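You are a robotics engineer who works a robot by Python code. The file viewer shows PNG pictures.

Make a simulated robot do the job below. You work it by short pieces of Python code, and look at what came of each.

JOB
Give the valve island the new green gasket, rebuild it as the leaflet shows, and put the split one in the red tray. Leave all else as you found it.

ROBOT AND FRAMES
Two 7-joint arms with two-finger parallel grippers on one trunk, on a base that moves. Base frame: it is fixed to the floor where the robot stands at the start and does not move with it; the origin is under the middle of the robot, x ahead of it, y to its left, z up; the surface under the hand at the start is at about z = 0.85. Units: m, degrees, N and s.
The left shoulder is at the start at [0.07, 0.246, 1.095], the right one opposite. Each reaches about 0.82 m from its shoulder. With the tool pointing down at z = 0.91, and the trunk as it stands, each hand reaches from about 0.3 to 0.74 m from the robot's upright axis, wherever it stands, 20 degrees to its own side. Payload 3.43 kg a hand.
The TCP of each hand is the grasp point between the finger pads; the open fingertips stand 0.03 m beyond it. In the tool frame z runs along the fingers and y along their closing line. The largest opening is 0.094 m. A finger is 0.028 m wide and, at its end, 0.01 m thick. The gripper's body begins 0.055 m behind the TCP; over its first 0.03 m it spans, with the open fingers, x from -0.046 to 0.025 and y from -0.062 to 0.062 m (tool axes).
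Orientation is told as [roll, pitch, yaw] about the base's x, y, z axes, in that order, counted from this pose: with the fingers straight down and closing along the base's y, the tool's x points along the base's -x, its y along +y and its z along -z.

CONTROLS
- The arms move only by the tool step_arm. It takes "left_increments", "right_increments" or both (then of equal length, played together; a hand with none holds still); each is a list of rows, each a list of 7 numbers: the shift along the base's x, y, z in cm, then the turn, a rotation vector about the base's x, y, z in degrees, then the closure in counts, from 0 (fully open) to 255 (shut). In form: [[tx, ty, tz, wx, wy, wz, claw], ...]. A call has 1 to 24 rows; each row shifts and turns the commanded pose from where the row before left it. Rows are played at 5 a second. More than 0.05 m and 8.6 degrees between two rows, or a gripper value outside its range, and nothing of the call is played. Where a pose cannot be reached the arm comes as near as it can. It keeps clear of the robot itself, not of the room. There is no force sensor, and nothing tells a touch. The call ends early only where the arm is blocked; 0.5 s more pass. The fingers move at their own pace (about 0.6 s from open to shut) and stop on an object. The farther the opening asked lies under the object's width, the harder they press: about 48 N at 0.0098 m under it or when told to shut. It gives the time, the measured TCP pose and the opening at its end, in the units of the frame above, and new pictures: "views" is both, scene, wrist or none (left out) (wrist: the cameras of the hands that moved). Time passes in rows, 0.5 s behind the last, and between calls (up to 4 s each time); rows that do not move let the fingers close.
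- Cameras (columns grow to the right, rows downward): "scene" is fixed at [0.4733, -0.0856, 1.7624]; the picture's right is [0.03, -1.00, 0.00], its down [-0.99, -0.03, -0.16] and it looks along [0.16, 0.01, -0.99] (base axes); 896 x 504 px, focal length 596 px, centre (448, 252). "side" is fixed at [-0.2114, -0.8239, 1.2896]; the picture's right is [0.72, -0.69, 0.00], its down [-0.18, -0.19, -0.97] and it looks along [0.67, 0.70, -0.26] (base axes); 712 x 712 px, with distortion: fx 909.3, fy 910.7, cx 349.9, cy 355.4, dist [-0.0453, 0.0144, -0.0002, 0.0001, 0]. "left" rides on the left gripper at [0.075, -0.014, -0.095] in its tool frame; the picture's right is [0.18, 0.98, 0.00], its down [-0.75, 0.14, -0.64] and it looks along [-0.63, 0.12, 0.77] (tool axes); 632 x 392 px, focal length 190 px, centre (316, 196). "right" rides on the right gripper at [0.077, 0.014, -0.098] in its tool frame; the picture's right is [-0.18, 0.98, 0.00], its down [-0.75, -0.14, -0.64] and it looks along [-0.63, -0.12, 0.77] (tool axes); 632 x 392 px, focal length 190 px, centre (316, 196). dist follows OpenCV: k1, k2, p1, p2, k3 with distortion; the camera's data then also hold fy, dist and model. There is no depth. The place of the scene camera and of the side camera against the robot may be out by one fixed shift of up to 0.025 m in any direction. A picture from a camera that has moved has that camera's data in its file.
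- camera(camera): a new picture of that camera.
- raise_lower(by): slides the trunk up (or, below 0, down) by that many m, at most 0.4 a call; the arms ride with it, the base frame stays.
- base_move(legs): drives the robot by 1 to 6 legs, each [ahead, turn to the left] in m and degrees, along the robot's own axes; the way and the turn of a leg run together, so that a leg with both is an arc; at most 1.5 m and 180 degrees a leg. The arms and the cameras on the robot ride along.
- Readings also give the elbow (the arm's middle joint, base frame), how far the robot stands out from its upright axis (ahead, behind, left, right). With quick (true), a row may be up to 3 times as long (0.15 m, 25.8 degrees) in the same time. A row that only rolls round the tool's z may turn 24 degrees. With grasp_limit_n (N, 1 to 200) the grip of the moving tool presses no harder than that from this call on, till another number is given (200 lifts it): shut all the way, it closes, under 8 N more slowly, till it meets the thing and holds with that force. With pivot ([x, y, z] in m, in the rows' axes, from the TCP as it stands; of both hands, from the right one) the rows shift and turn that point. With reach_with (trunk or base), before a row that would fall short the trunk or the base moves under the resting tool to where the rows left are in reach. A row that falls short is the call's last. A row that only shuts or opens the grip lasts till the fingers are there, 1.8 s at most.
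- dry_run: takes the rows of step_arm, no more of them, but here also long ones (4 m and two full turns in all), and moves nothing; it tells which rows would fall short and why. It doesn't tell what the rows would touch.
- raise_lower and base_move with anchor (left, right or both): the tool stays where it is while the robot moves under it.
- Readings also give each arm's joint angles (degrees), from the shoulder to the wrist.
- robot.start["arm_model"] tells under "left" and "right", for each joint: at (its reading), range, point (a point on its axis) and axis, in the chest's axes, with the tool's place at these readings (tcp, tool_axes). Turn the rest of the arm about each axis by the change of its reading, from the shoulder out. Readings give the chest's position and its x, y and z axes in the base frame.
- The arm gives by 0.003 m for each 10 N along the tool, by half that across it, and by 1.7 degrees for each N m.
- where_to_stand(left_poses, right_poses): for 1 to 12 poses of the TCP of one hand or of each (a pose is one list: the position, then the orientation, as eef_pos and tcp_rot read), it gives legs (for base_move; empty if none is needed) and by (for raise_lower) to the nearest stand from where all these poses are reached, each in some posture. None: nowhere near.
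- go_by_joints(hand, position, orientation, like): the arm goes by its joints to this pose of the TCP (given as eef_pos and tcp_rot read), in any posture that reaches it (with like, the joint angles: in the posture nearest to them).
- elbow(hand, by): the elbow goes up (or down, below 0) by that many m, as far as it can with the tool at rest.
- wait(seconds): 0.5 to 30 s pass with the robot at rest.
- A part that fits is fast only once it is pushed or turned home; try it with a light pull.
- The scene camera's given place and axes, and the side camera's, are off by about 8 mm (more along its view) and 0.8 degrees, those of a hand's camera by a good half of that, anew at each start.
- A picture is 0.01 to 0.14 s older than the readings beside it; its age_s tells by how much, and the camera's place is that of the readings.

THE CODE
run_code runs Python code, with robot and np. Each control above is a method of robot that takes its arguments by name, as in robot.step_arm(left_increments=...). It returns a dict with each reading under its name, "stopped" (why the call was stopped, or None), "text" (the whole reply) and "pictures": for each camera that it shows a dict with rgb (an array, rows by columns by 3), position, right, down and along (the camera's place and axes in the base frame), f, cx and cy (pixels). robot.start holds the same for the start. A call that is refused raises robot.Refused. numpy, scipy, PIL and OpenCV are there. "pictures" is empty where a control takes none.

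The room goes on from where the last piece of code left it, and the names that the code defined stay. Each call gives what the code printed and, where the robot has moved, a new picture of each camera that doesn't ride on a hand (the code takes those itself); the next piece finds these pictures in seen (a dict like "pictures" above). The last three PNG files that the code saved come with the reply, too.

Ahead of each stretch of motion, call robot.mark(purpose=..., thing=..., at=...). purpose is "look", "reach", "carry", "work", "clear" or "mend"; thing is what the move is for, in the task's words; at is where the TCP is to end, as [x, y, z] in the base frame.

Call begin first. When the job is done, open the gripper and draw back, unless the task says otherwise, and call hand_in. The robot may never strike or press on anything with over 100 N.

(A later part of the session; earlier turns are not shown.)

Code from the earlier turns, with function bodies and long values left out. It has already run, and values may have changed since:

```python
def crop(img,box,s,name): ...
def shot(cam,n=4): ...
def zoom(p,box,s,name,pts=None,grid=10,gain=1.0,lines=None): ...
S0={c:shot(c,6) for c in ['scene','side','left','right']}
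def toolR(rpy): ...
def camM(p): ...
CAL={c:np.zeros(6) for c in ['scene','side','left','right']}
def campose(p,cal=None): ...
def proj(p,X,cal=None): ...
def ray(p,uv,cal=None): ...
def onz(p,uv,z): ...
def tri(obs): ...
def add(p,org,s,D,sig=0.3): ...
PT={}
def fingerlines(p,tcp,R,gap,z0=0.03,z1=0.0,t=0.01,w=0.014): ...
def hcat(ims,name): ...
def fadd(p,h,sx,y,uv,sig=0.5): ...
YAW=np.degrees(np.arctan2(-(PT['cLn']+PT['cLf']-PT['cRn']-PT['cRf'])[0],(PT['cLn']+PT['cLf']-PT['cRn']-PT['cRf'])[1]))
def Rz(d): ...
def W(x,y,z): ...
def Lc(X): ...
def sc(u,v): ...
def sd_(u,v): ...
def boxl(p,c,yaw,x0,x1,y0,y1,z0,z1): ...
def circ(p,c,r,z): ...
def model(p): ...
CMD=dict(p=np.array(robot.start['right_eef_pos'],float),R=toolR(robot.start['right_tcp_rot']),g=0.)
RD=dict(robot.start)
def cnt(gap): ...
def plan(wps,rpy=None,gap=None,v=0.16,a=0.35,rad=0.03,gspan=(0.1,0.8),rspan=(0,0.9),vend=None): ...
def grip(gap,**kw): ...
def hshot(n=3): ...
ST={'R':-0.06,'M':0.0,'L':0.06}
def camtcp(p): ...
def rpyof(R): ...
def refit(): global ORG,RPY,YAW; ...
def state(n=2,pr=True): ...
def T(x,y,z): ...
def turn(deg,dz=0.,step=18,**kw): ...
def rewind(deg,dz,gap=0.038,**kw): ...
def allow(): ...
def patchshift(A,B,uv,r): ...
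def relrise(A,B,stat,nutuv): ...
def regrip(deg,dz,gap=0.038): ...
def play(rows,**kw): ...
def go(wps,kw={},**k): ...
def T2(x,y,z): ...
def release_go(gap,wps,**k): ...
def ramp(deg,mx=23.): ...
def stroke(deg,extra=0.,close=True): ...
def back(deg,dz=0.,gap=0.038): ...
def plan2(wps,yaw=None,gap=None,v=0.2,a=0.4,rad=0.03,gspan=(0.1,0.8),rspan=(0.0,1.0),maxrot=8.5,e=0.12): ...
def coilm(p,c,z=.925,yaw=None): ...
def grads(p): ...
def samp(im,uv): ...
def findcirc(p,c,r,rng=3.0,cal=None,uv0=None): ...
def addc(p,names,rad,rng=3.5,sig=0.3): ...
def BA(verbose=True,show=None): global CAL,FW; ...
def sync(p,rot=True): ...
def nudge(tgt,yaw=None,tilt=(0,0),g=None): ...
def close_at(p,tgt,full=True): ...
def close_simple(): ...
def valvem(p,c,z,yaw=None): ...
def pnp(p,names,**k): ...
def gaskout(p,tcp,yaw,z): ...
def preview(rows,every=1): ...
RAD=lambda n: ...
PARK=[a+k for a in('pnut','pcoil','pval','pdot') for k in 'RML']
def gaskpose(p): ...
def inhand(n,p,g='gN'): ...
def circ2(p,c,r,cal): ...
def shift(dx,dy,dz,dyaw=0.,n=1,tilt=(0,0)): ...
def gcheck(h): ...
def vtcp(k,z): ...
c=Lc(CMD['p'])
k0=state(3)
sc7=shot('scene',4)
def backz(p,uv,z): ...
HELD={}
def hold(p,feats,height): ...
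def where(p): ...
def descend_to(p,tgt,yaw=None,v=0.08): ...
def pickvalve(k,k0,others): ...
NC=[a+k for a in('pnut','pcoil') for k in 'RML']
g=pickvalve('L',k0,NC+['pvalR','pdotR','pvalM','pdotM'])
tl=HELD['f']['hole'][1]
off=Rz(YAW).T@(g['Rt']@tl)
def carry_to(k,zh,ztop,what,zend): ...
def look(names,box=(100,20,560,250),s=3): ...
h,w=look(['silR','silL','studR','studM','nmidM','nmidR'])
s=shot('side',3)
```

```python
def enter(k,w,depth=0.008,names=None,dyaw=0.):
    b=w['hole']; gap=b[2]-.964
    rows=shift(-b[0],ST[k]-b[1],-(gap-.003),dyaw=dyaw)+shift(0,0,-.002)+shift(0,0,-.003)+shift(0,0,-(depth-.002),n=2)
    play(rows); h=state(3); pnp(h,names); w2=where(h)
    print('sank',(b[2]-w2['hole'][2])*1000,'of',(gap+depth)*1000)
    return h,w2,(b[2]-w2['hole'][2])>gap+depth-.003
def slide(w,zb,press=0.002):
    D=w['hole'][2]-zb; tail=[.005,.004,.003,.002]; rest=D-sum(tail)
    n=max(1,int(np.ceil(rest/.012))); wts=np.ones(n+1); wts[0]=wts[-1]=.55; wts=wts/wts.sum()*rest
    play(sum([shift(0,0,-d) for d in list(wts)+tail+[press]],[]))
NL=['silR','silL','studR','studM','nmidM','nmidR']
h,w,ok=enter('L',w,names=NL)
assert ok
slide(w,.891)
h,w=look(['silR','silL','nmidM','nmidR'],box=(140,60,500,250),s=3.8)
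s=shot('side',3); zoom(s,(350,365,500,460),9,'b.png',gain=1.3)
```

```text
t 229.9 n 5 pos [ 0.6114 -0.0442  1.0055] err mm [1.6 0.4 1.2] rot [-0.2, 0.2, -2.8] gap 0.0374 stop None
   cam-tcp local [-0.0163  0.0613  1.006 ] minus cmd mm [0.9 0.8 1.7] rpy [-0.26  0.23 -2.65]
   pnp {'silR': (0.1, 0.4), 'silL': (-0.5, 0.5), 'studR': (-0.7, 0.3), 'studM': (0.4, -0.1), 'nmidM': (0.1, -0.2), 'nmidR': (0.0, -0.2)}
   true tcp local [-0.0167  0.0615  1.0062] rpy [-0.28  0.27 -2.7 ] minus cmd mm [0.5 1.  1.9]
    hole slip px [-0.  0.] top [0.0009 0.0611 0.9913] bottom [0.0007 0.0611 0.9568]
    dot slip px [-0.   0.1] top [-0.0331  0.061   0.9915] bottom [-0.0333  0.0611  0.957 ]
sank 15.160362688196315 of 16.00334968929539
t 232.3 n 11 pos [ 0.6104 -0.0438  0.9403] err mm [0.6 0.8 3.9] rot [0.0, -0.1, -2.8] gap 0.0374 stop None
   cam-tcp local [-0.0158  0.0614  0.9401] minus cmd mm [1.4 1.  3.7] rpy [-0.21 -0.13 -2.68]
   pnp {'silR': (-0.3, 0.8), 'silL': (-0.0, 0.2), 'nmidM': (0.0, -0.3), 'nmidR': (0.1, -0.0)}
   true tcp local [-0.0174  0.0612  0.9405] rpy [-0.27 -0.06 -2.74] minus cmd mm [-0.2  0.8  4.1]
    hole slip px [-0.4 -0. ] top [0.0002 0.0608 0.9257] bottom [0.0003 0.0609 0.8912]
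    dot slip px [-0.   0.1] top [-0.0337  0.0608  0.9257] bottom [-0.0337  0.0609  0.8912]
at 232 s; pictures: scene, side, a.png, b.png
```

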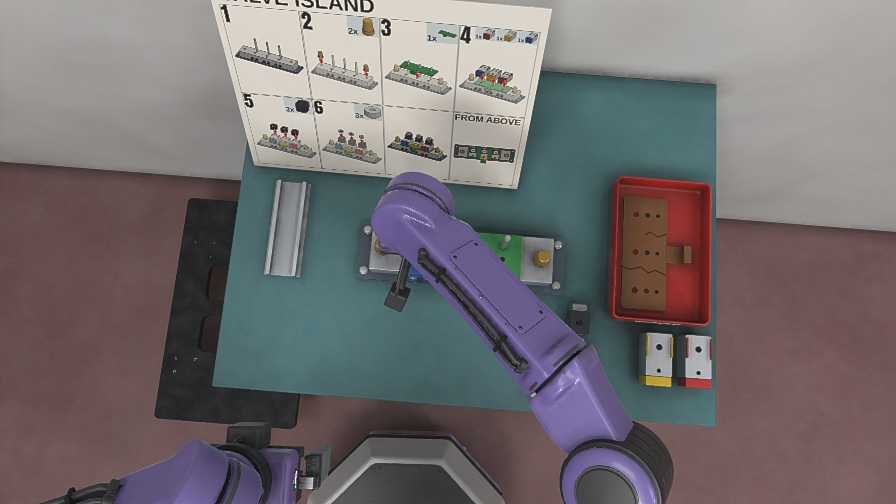

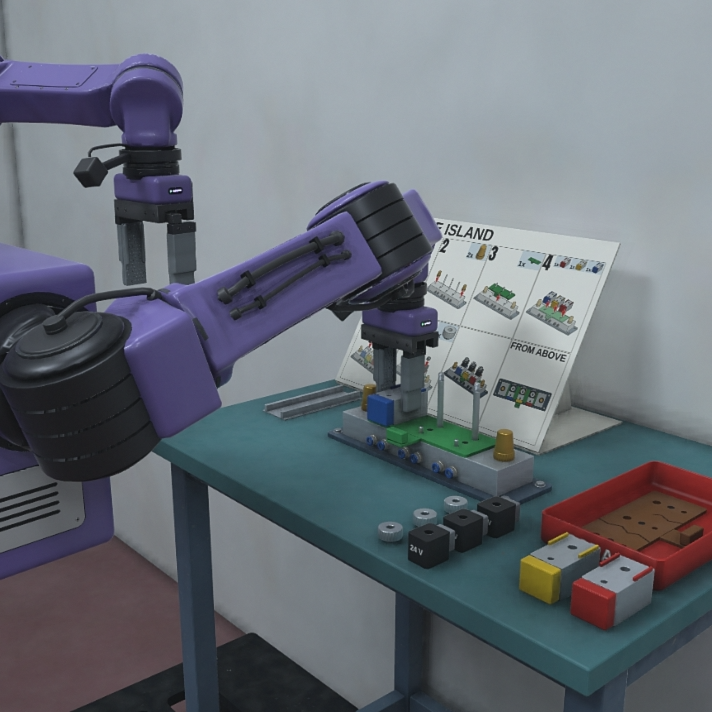

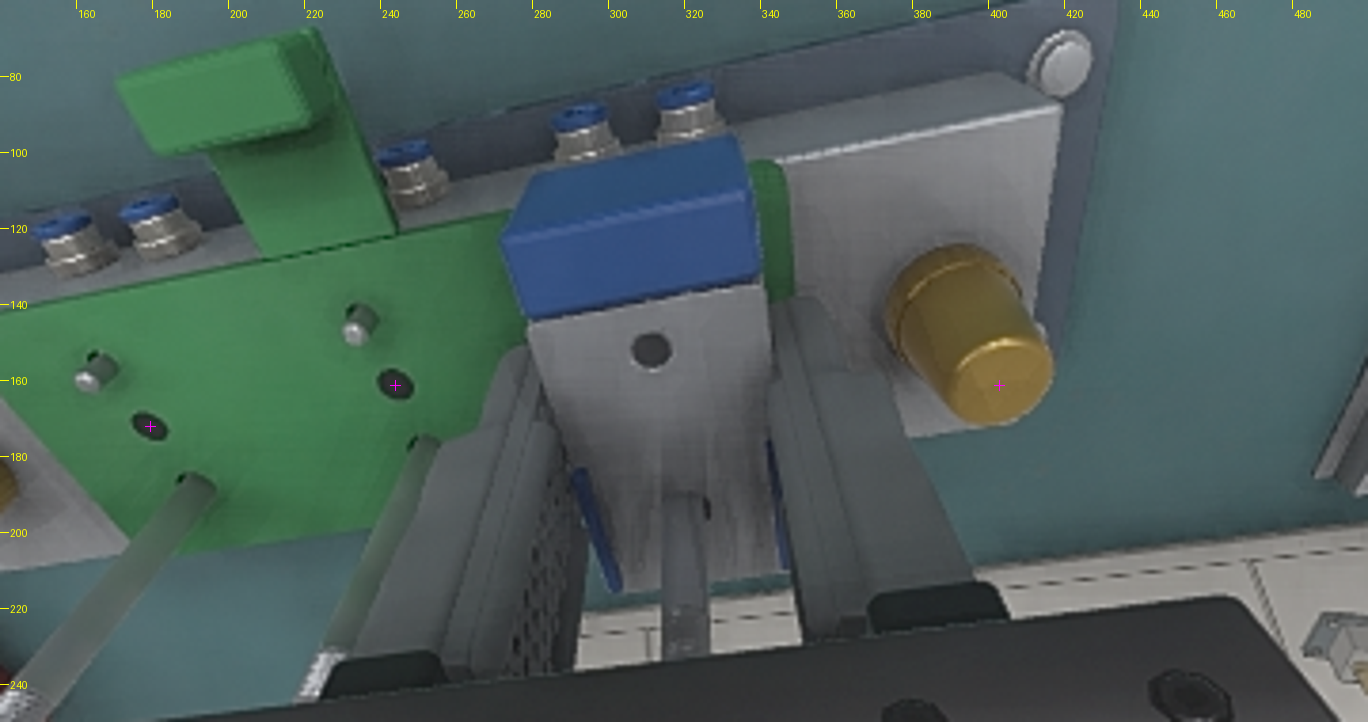

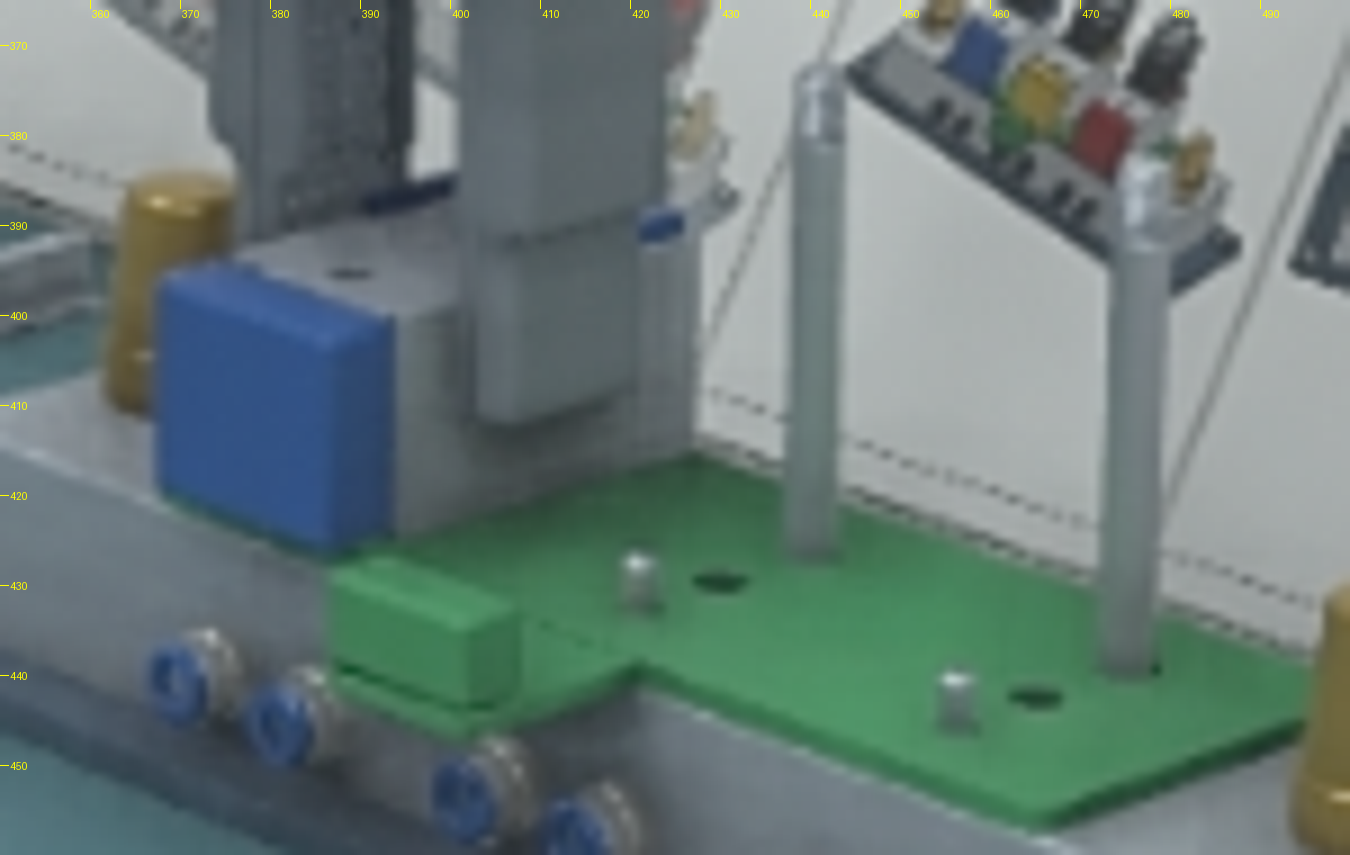

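```python
def leave_for(tgt,gap,gap2,ztop=1.02,zmid=None,**k):
    c=Lc(CMD['p']); t=Lc(tgt)
    return release_go(gap,[W(c[0],c[1],ztop),W(t[0],t[1],zmid or ztop-.02),tgt],rad=[0.024,0.06],gap2=gap2,**k)
robot.mark(purpose='reach',thing='yellow valve',at=vtcp('M',.896).tolist())
leave_for(vtcp('M',.921),0.050,0.047,yaw=YAW)
k0=state(3); pnp(k0,NC+['pvalR','pdotR','pvalM','pdotM'])
assert np.linalg.norm((k0['tt']-vtcp('M',0))[:2])<0.005
g=pickvalve('M',k0,['pnutR','pnutM','pcoilR','pcoilM','pcoilL','pdotR'])
carry_to('M',0.007,1.042,'yellow valve, onto the middle stud',.940)
h,w=look(['silR','silL','studR','studL','nmidR','dotL'])
```

```text
t 236.3 n 17 pos [ 0.4623 -0.3954  0.9211] err mm [-0.3  2.6  0.1] rot [0.2, 0.0, -2.6] gap 0.0476 stop None
   cam-tcp local [-0.1475 -0.2973  0.9205] minus cmd mm [-0.8  2.6 -0.5] rpy [-0.12 -0.01 -2.58]
   pnp {'pnutR': (0.2, 0.3), 'pnutM': (-0.2, 0.5), 'pcoilR': (0.1, -0.5), 'pcoilM': (-0.3, -0.2), 'pcoilL': (0.0, -0.3), 'pdotR': (-0.1, 0.0), 'pvalM': (0.2, 0.2), 'pdotM': (0.1, 0.0)}
   true tcp local [-0.1483 -0.2972  0.9204] rpy [-0.2  -0.02 -2.55] minus cmd mm [-1.6  2.6 -0.6]
t 238.2 n 5 pos [ 0.4642 -0.4008  0.8969] err mm [ 1.6 -2.8  0.7] rot [0.1, 0.1, -2.6] gap 0.0377 stop None
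   cam-tcp local [-0.1444 -0.3012  0.898 ] minus cmd mm [ 2.3 -1.4  1.8] rpy [-0.24  0.11 -2.54]
   pnp {'pnutR': (0.2, 0.2), 'pnutM': (-0.1, 0.3), 'pcoilR': (-0.1, -0.4), 'pcoilM': (-0.0, -0.3), 'pdotR': (-0.1, 0.0)}
   true tcp local [-0.1457 -0.3013  0.8978] rpy [-0.21  0.12 -2.56] minus cmd mm [ 1.  -1.4  1.6]
   held hole [320.6 192. ] tool [-0.0165 -0.0004  0.0162] q 1.69
   held dot [311.4 149.5] tool [ 0.0173 -0.0002  0.0163] q 1.91
t 242.2 n 17 pos [ 0.6101 -0.1049  1.0238] err mm [ 2.6 -0.3  2. ] rot [0.2, 0.1, -2.6] gap 0.0377 stop None
   cam-tcp local [-0.0135 -0.0004  1.0227] minus cmd mm [ 3.  -0.8  1. ] rpy [-0.15  0.01 -2.52]
   pnp {'silR': (0.6, 0.4), 'silL': (0.1, 0.7), 'studR': (-0.5, 5.6), 'studL': (0.5, -0.1), 'nmidR': (0.2, -0.2), 'dotL': (-0.4, -0.2)}
   true tcp local [-0.0157  0.0002  1.0236] rpy [-0.1   0.06 -2.47] minus cmd mm [ 0.8 -0.1  1.8]
    hole slip px [-0. -0.] top [ 0.0008 -0.0001  1.0073] bottom [ 0.0009 -0.      0.9728]
    dot slip px [ 0.  -0.1] top [-0.033  -0.0001  1.0073] bottom [-0.033  -0.0001  0.9728]
at 242 s; pictures: scene, side, a.png
```

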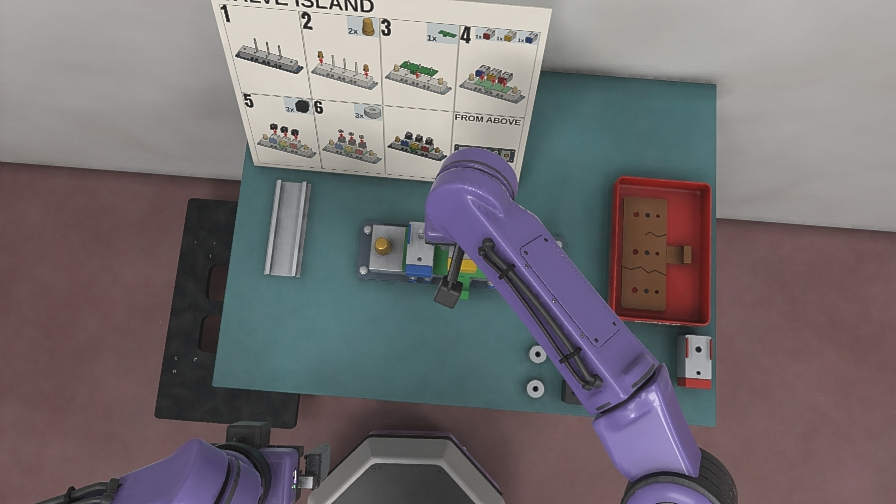

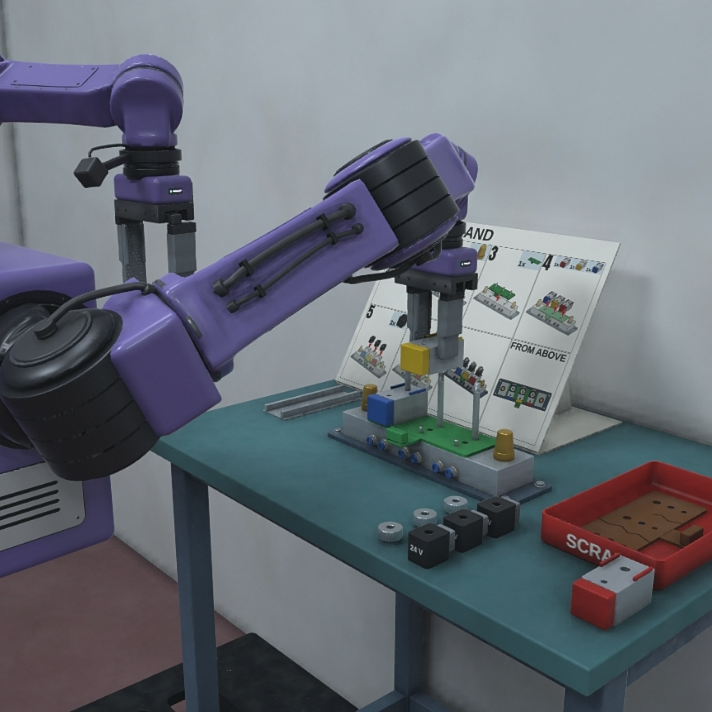

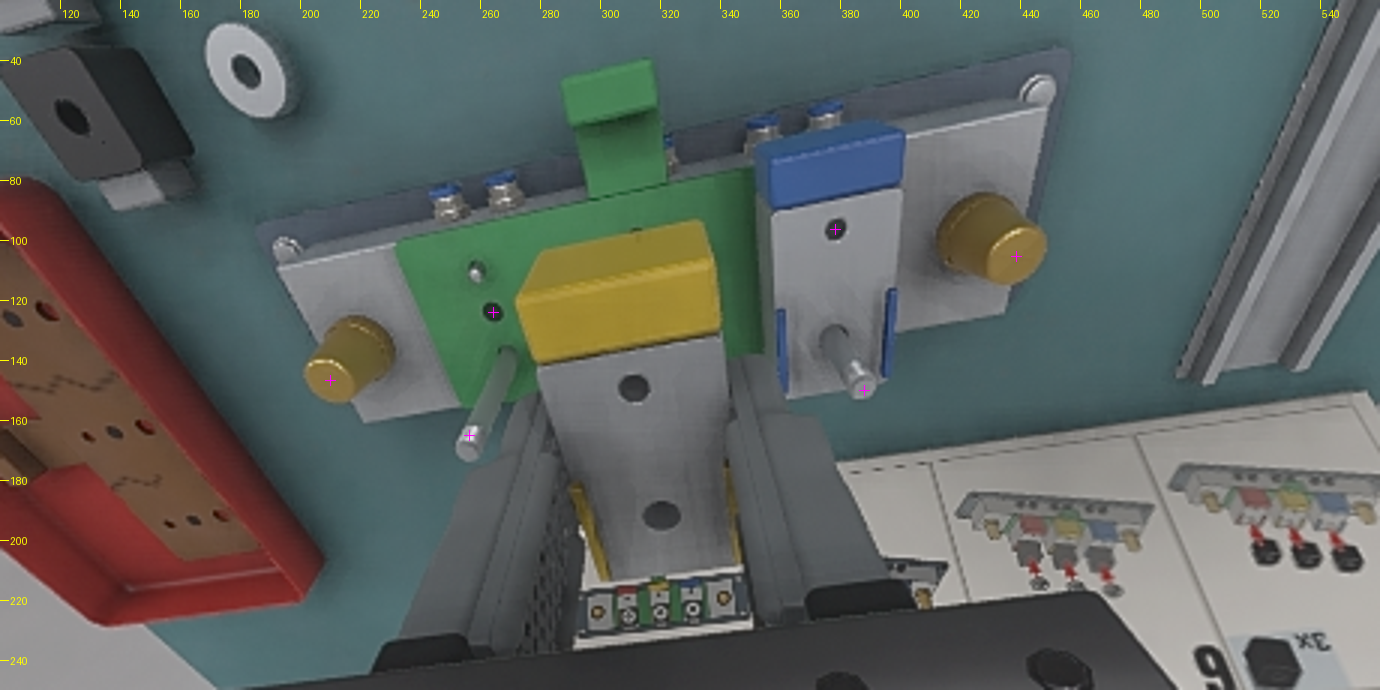

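```python
NM=['silR','silL','studL','nmidR','dotL','pnutR']
w['hole']=w['hole']+[0,0.0003,0]
h,w,ok=enter('M',w,depth=0.006,names=NM)
assert ok
slide(w,.891,press=0.001)
h,w=look(['silR','silL','nmidR','dotL'],box=(140,60,500,250),s=3.8)
```

```text
t 243.5 n 5 pos [ 0.6082 -0.107   1.0083] err mm [ 1.6 -2.1  1.4] rot [0.2, 0.1, -2.6] gap 0.0377 stop None
   cam-tcp local [-0.015  -0.0021  1.0084] minus cmd mm [ 2.4 -2.2  1.5] rpy [-0.09  0.07 -2.49]
   pnp {'silR': (-0.1, 0.3), 'silL': (0.1, 0.5), 'studL': (0.5, 0.1), 'nmidR': (-0.1, -0.0), 'dotL': (-0.7, -0.3), 'pnutR': (0.2, -0.1)}
   true tcp local [-0.0167 -0.0009  1.0082] rpy [-0.    0.11 -2.45] minus cmd mm [ 0.7 -0.9  1.3]
    hole slip px [ 0. -0.] top [-0.0002 -0.0012  0.992 ] bottom [-0.0002 -0.001   0.9575]
    dot slip px [ 0.  -0.1] top [-0.034  -0.0012  0.992 ] bottom [-0.034  -0.0011  0.9575]
sank 15.352459133881503 of 14.82660426599069
t 245.8 n 11 pos [ 0.6086 -0.1057  0.9418] err mm [ 2.  -0.8  2.3] rot [0.1, 0.1, -2.6] gap 0.0377 stop None
   cam-tcp local [-0.0147  0.      0.9413] minus cmd mm [ 2.7 -0.   1.9] rpy [-0.2   0.01 -2.44]
   pnp {'silR': (-0.1, 0.7), 'silL': (1.5, 0.8), 'nmidR': (0.0, -0.2), 'dotL': (-0.3, -0.2)}
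   true tcp local [-0.0164 -0.0007  0.9418] rpy [-0.19  0.05 -2.43] minus cmd mm [ 1.  -0.8  2.4]
    hole slip px [-0.2 -0.2] top [ 0.0001 -0.001   0.9256] bottom [ 0.0001 -0.001   0.8911]
    dot slip px [ 0.  -0.1] top [-0.0337 -0.0011  0.9255] bottom [-0.0337 -0.0011  0.891 ]
at 246 s; pictures: scene, side, a.png
```

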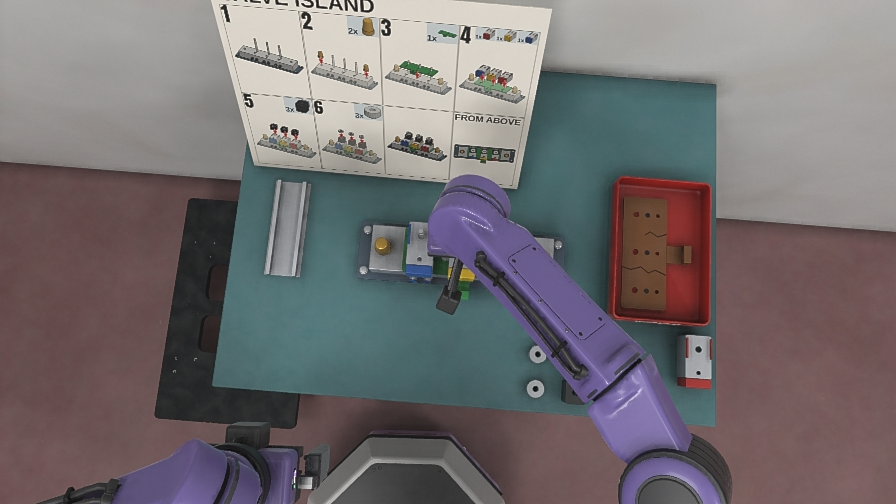

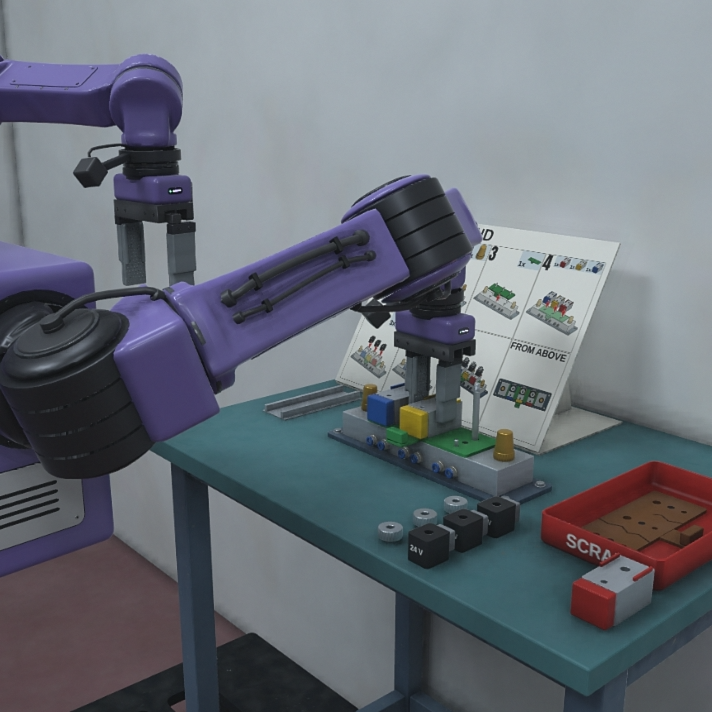

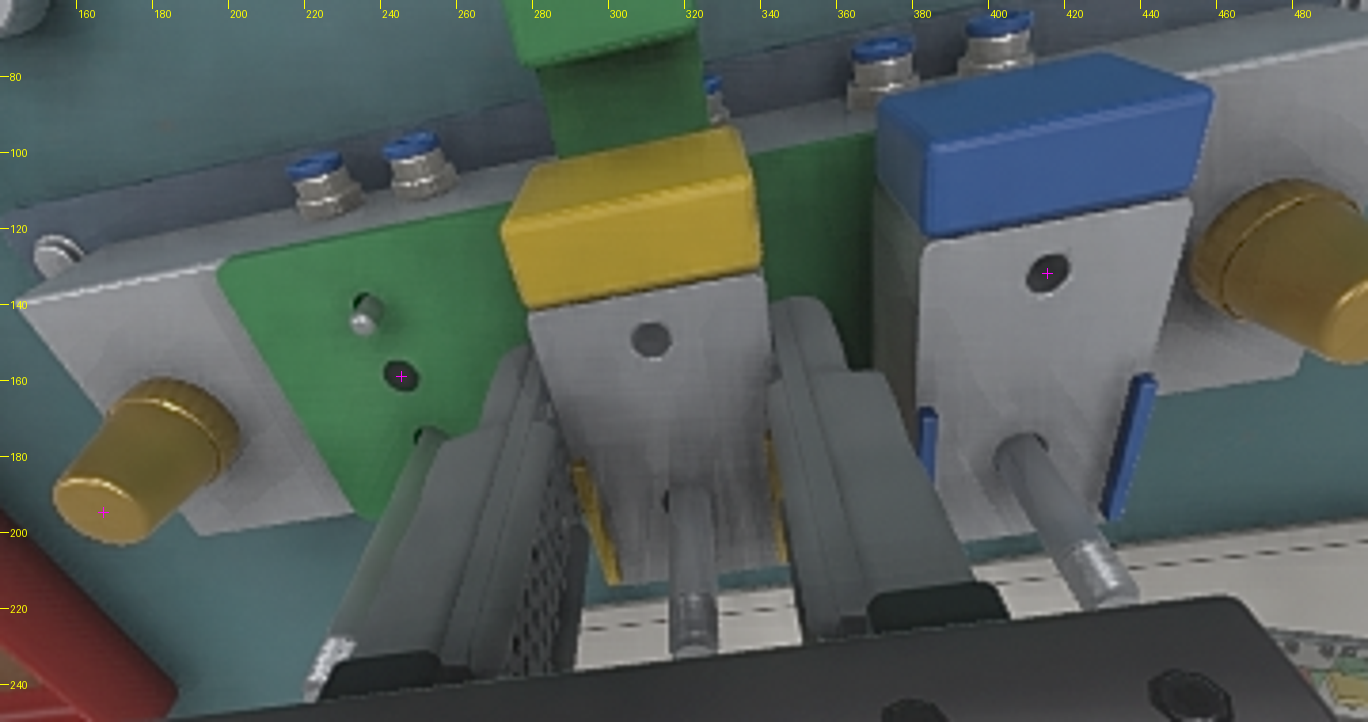

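```python
robot.mark(purpose='reach',thing='red valve',at=vtcp('R',.896).tolist())
leave_for(vtcp('R',.921),0.048,0.052,yaw=YAW-0.2)
k0=state(3); pnp(k0,NC+['pvalR','pdotR'])
sc8=shot('scene',4)
for k in 'LM':
    X=onz(sc8,findcirc(sc8,PT['dot'+k],.003,1.5)[0],.9254); X0=onz(S0['scene'],findcirc(S0['scene'],PT['dot'+k],.003,1.5)[0],.9254)
    PT['vdot'+k]=PT['dot'+k]+X-X0; print(k,Lc(PT['vdot'+k]))
assert np.linalg.norm((k0['tt']-vtcp('R',0))[:2])<0.005
g=pickvalve('R',k0,NC+['pvalR','pdotR'])
zoom(g,(200,0,632,250),3.2,'b.png',gain=1.3,pts=list(g['U'].values()),grid=20)
carry_to('R',0.007,1.042,'red valve, onto the right stud',.940)
NR=['silR','silL','studM','studL','vdotM','vdotL','pnutR','pcoilR']
h,w=look(NR)
```

```text
t 250.0 n 17 pos [ 0.4607 -0.4575  0.9208] err mm [-0.1 -1.6 -0.2] rot [0.3, -0.1, -2.6] gap 0.0518 stop None
   cam-tcp local [-0.1452 -0.3594  0.9211] minus cmd mm [ 0.4 -1.7  0.1] rpy [ 0.11 -0.25 -2.65]
   pnp {'pnutR': (-0.1, 0.5), 'pcoilR': (0.0, -0.3), 'pcoilM': (0.0, -0.3), 'pvalR': (-0.1, 0.1), 'pdotR': (0.1, 0.0)}
   true tcp local [-0.1458 -0.3593  0.9209] rpy [ 0.04 -0.22 -2.58] minus cmd mm [-0.2 -1.5 -0.1]
L [-0.033   0.0603  0.9255]
M [-0.0331 -0.0008  0.9254]
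t 251.9 n 5 pos [ 0.4639 -0.4545  0.8972] err mm [3.1 1.4 1. ] rot [-0.2, 0.3, -3.0] gap 0.0377 stop None
   cam-tcp local [-0.1419 -0.3569  0.8976] minus cmd mm [3.7 0.9 1.4] rpy [-0.42  0.06 -3.04]
   pnp {'pcoilR': (0.0, -0.1), 'pvalR': (-0.1, 0.1), 'pdotR': (0.0, -0.1)}
   true tcp local [-0.1438 -0.3573  0.8969] rpy [-0.47  0.11 -2.99] minus cmd mm [1.9 0.5 0.7]
   held hole [320.6 192.1] tool [-0.0159 -0.0002  0.0153] q 1.67
   held dot [310.7 149.3] tool [ 0.018  -0.0005  0.0154] q 1.96
t 255.7 n 16 pos [ 0.607  -0.1639  1.021 ] err mm [1.8 0.6 0.1] rot [-0.3, 0.3, -3.0] gap 0.0377 stop None
   cam-tcp local [-0.0134 -0.0601  1.0207] minus cmd mm [ 2.5 -0.5 -0.2] rpy [-0.37  0.22 -3.04]
   pnp {'silR': (0.2, 0.4), 'silL': (0.2, 0.2), 'studM': (0.1, -0.3), 'studL': (0.3, -0.3), 'vdotM': (-0.1, 0.3), 'vdotL': (-0.2, 0.3), 'pnutR': (-0.1, -0.0), 'pcoilR': (0.0, -0.2)}
   true tcp local [-0.0145 -0.0594  1.0208] rpy [-0.37  0.26 -3.09] minus cmd mm [ 1.4  0.3 -0. ]
    hole slip px [ 0. -0.] top [ 0.0013 -0.0597  1.0054] bottom [ 0.0013 -0.0597  0.9709]
    dot slip px [ 0.  -0.1] top [-0.0325 -0.0599  1.0055] bottom [-0.0326 -0.0599  0.971 ]
at 256 s; pictures: scene, side, b.png, a.png
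```

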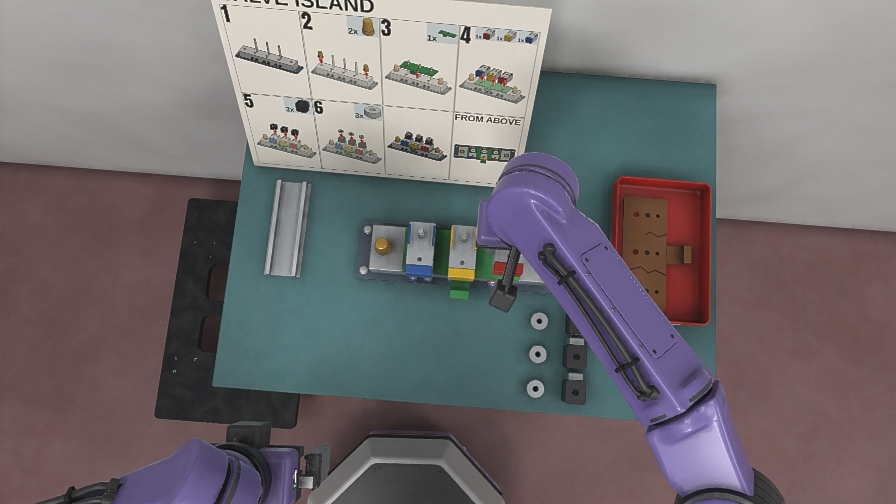

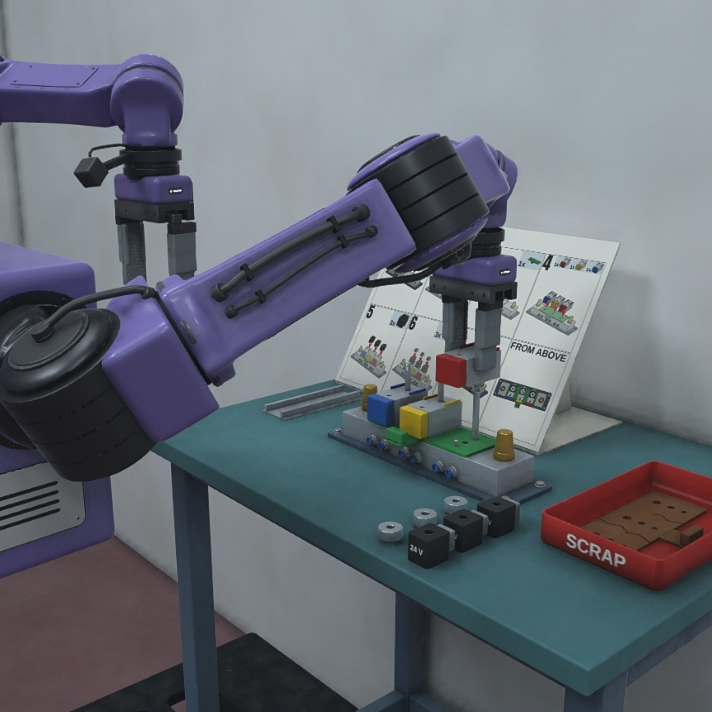

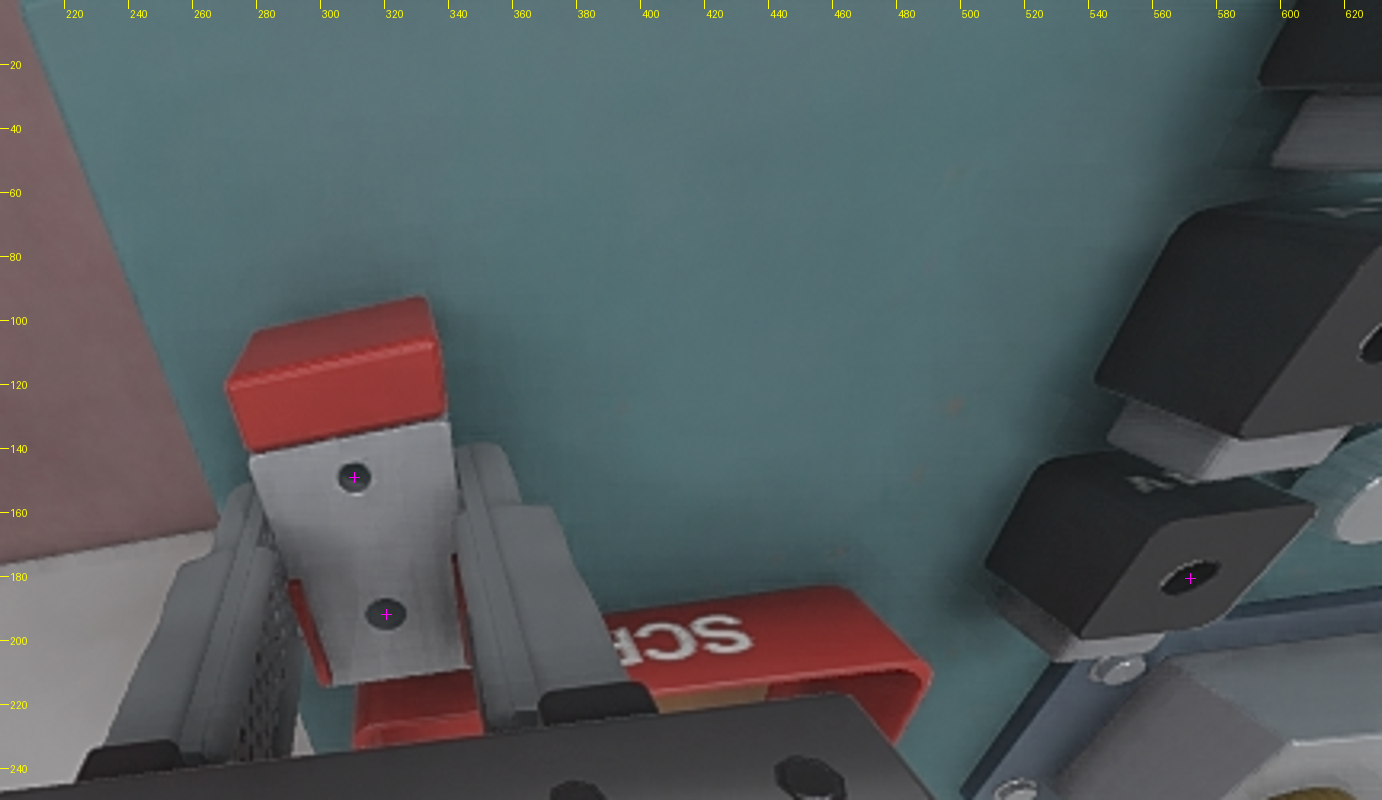

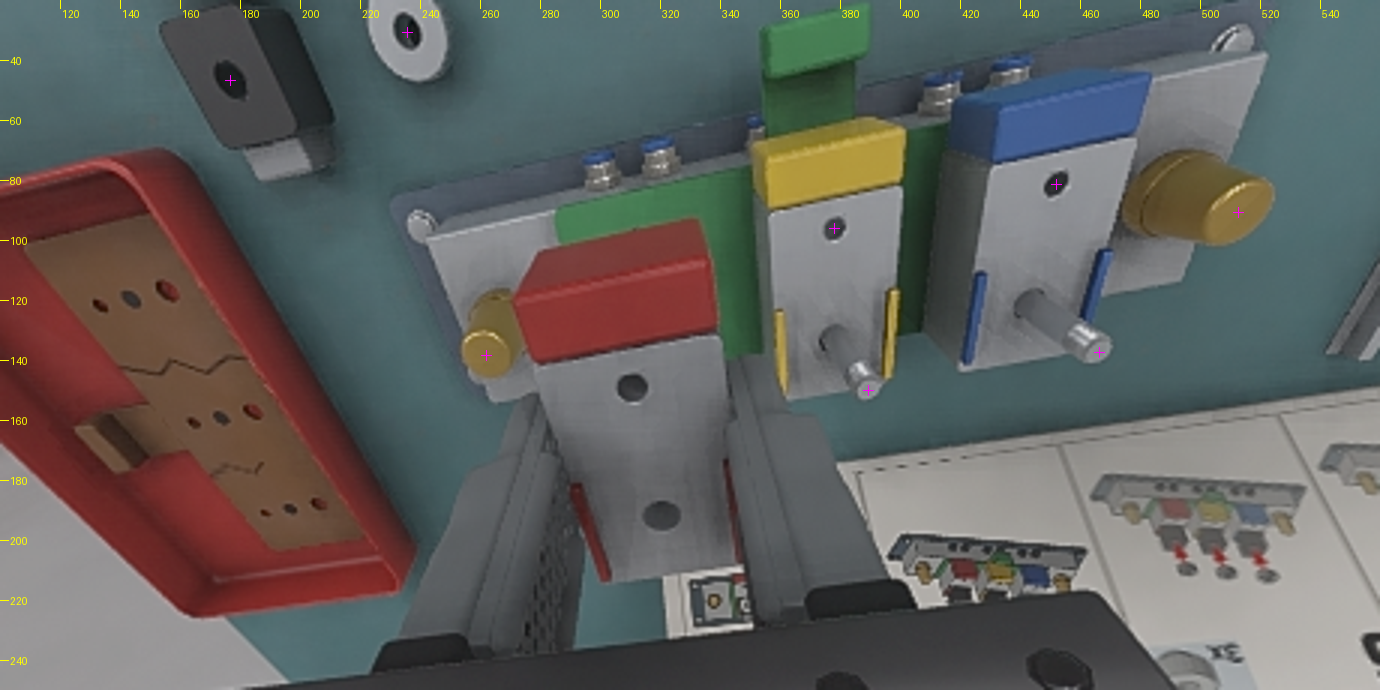

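```python
w['hole']=w['hole']+[0.0001,0,0]
h,w,ok=enter('R',w,depth=0.006,names=NR)
assert ok
slide(w,.891,press=0.0015)
h,w=look(['silL','vdotM','vdotL','studL','pnutR','pcoilR'],box=(140,60,500,250),s=3.8)
s=shot('side',3); hcat([zoom(x,(355,375,520,470),4.4,None,gain=1.3) for x in(S0['side'],s)],'b.png')
```

```text
t 257.0 n 5 pos [ 0.6072 -0.1646  1.0113] err mm [3.4 0.2 3.4] rot [-0.2, 0.3, -3.0] gap 0.0377 stop None
   cam-tcp local [-0.0142 -0.0609  1.0093] minus cmd mm [ 3.  -1.   1.3] rpy [-0.34  0.16 -3.  ]
   pnp {'silR': (0.5, 0.7), 'silL': (0.7, -0.1), 'studM': (0.3, -0.5), 'studL': (0.1, -0.1), 'vdotM': (-0.1, 0.4), 'vdotL': (-0.5, 0.5), 'pnutR': (-0.1, -0.0), 'pcoilR': (-0.0, -0.3)}
   true tcp local [-0.0152 -0.0599  1.0097] rpy [-0.36  0.22 -3.08] minus cmd mm [2.  0.1 1.7]
    hole slip px [ 0. -0.] top [ 0.0007 -0.0602  0.9943] bottom [ 0.0006 -0.0602  0.9598]
    dot slip px [-0.  -0.1] top [-0.0332 -0.0604  0.9943] bottom [-0.0333 -0.0604  0.9598]
sank 11.16598401304525 of 12.935094890727079
t 259.3 n 11 pos [ 0.6053 -0.1647  0.9411] err mm [1.5 0.1 3.4] rot [-0.1, 0.1, -3.2] gap 0.0377 stop None
   cam-tcp local [-0.0148 -0.0601  0.9416] minus cmd mm [ 2.5 -0.2  4. ] rpy [-0.37  0.2  -3.12]
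   pnp {'silL': (2.6, -0.8), 'vdotM': (0.1, 0.1), 'vdotL': (-0.2, 0.1), 'pnutR': (-0.0, 0.1), 'pcoilR': (0.0, -0.4)}
   true tcp local [-0.0155 -0.0596  0.9411] rpy [-0.27  0.23 -3.23] minus cmd mm [1.7 0.4 3.4]
    hole slip px [-1.1 -0.8] top [ 0.0003 -0.06    0.9257] bottom [ 0.0003 -0.0598  0.8912]
    dot slip px [ 0.1 -0.1] top [-0.0335 -0.06    0.9258] bottom [-0.0336 -0.0599  0.8913]
at 259 s; pictures: scene, side, a.png, b.png
```

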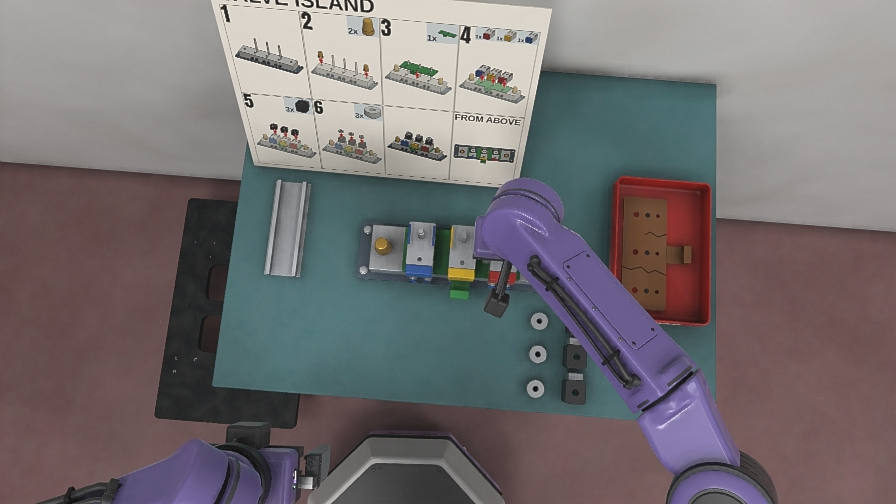

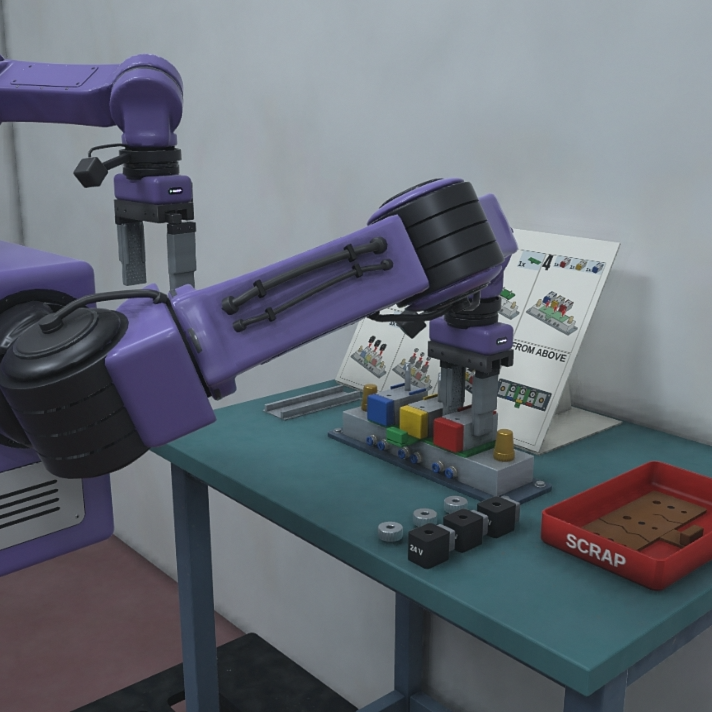

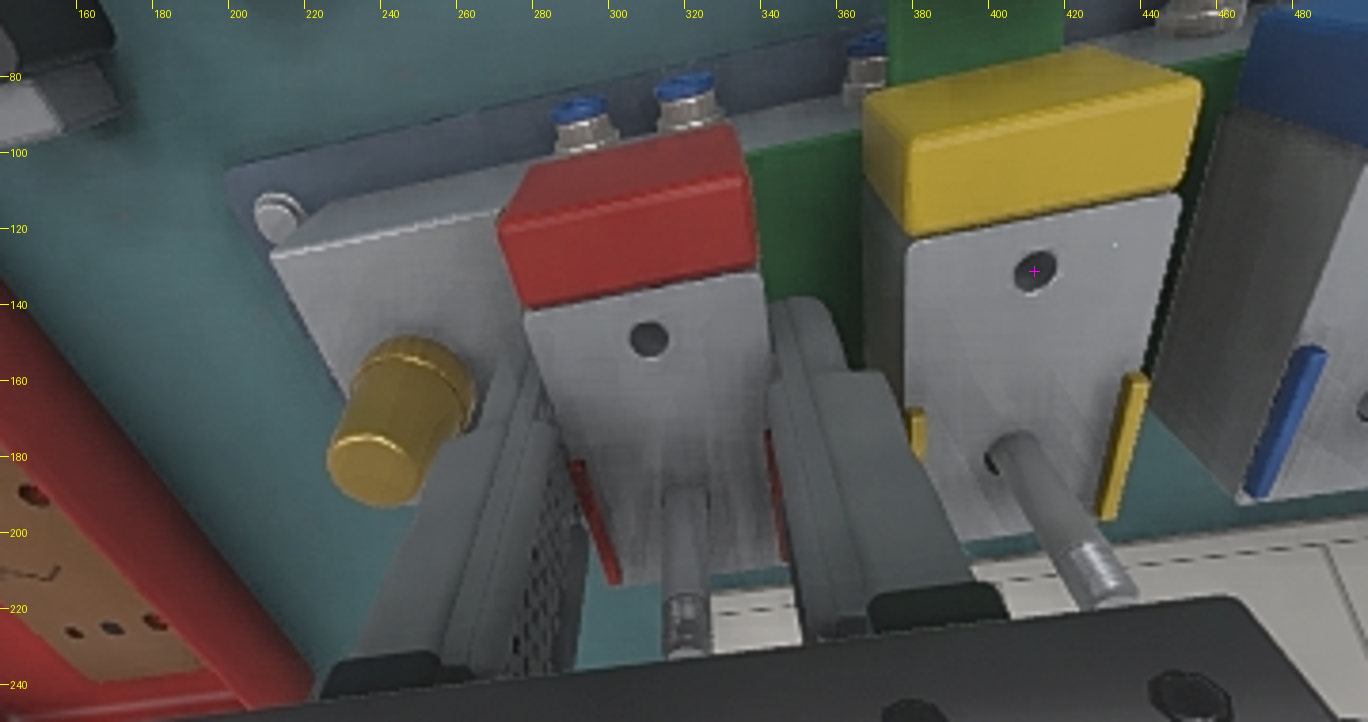

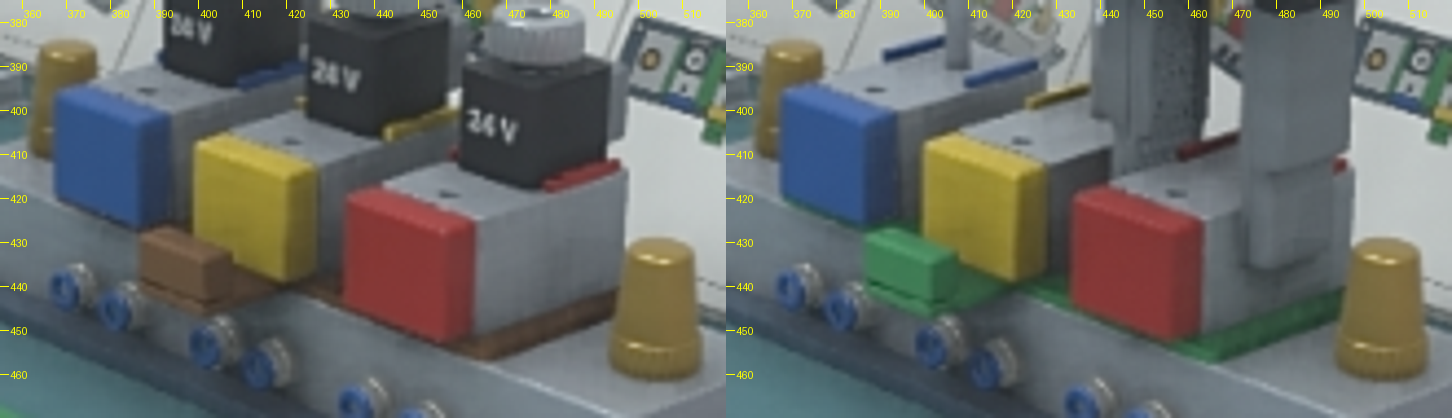

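```python
def ctcp(k,z): c=Lc(PT['pcoil'+k]); return W(c[0],c[1],z)
robot.mark(purpose='reach',thing='coil for the blue valve',at=ctcp('L',.8895).tolist())
leave_for(ctcp('L',.897)-Rz(YAW)@[.001,0,0],0.049,0.045,yaw=YAW+0.1)
k0=state(3); pnp(k0,NC)
sc8=shot('scene',4)
for k in 'LMR':
    X=onz(sc8,findcirc(sc8,PT['dot'+k],.003,1.5)[0],.9254); X0=onz(S0['scene'],findcirc(S0['scene'],PT['dot'+k],.003,1.5)[0],.9254)
    print(k,Lc(X),Lc(X0),Lc(PT['dot'+k])); PT['vdot'+k]=(PT['dot'+k]+X-X0+X)/2
def pickcoil(k,k0,others):
    assert np.linalg.norm((k0['tt']-ctcp(k,0))[:2])<0.005
    play(descend_to(k0,ctcp(k,.8895))+[[0,0,0,0,0,0,255.]])
    assert 0.028<RD['right_finger_gap']<0.031
    g=state(3); pnp(g,others)
    hold(g,[('hole',PT['pcoil'+k],.0046)],.030); return g
g=pickcoil('L',k0,NC)
zoom(g,(200,60,560,250),3.8,'b.png',gain=1.5,pts=list(g['U'].values())+[HELD['f']['hole'][0]],grid=20)
```

```text
t 262.7 n 13 pos [ 0.4134 -0.2759  0.8988] err mm [3.  0.  1.8] rot [-0.2, 0.1, -3.1] gap 0.0458 stop None
   cam-tcp local [-0.2025 -0.1806  0.8993] minus cmd mm [ 2.4 -0.   2.3] rpy [-0.35  0.03 -3.  ]
   pnp {'pnutL': (-0.0, 0.2), 'pcoilM': (0.0, -0.1), 'pcoilL': (0.0, -0.2)}
   true tcp local [-0.2033 -0.1801  0.898 ] rpy [-0.31  0.07 -3.03] minus cmd mm [1.6 0.5 1. ]
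L [-0.0334  0.0605  0.9254] [-0.0344  0.0599  0.9254] [-0.034   0.0598  0.9255]
M [-0.0335 -0.0007  0.9254] [-0.0344  0.0001  0.9254] [-0.034  -0.      0.9254]
R [-0.0336 -0.0599  0.9254] [-0.0342 -0.06    0.9254] [-0.034  -0.06    0.9256]
t 263.9 n 3 pos [ 0.4123 -0.2766  0.8903] err mm [ 0.9 -0.6  0.8] rot [-0.2, 0.1, -2.5] gap 0.0289 stop None
   cam-tcp local [-0.2026 -0.1805  0.8902] minus cmd mm [1.3 0.  0.7] rpy [-0.28 -0.05 -2.43]
   pnp {'pnutM': (-0.8, 1.1), 'pnutL': (0.0, 0.0), 'pcoilL': (0.3, -0.5)}
   true tcp local [-0.2037 -0.1801  0.8885] rpy [-0.25 -0.05 -2.56] minus cmd mm [ 0.2  0.4 -1. ]
   held hole [316.1 177.3] tool [-0.0001 -0.0006  0.0115] q 0.7
at 264 s; pictures: scene, side, b.png
```

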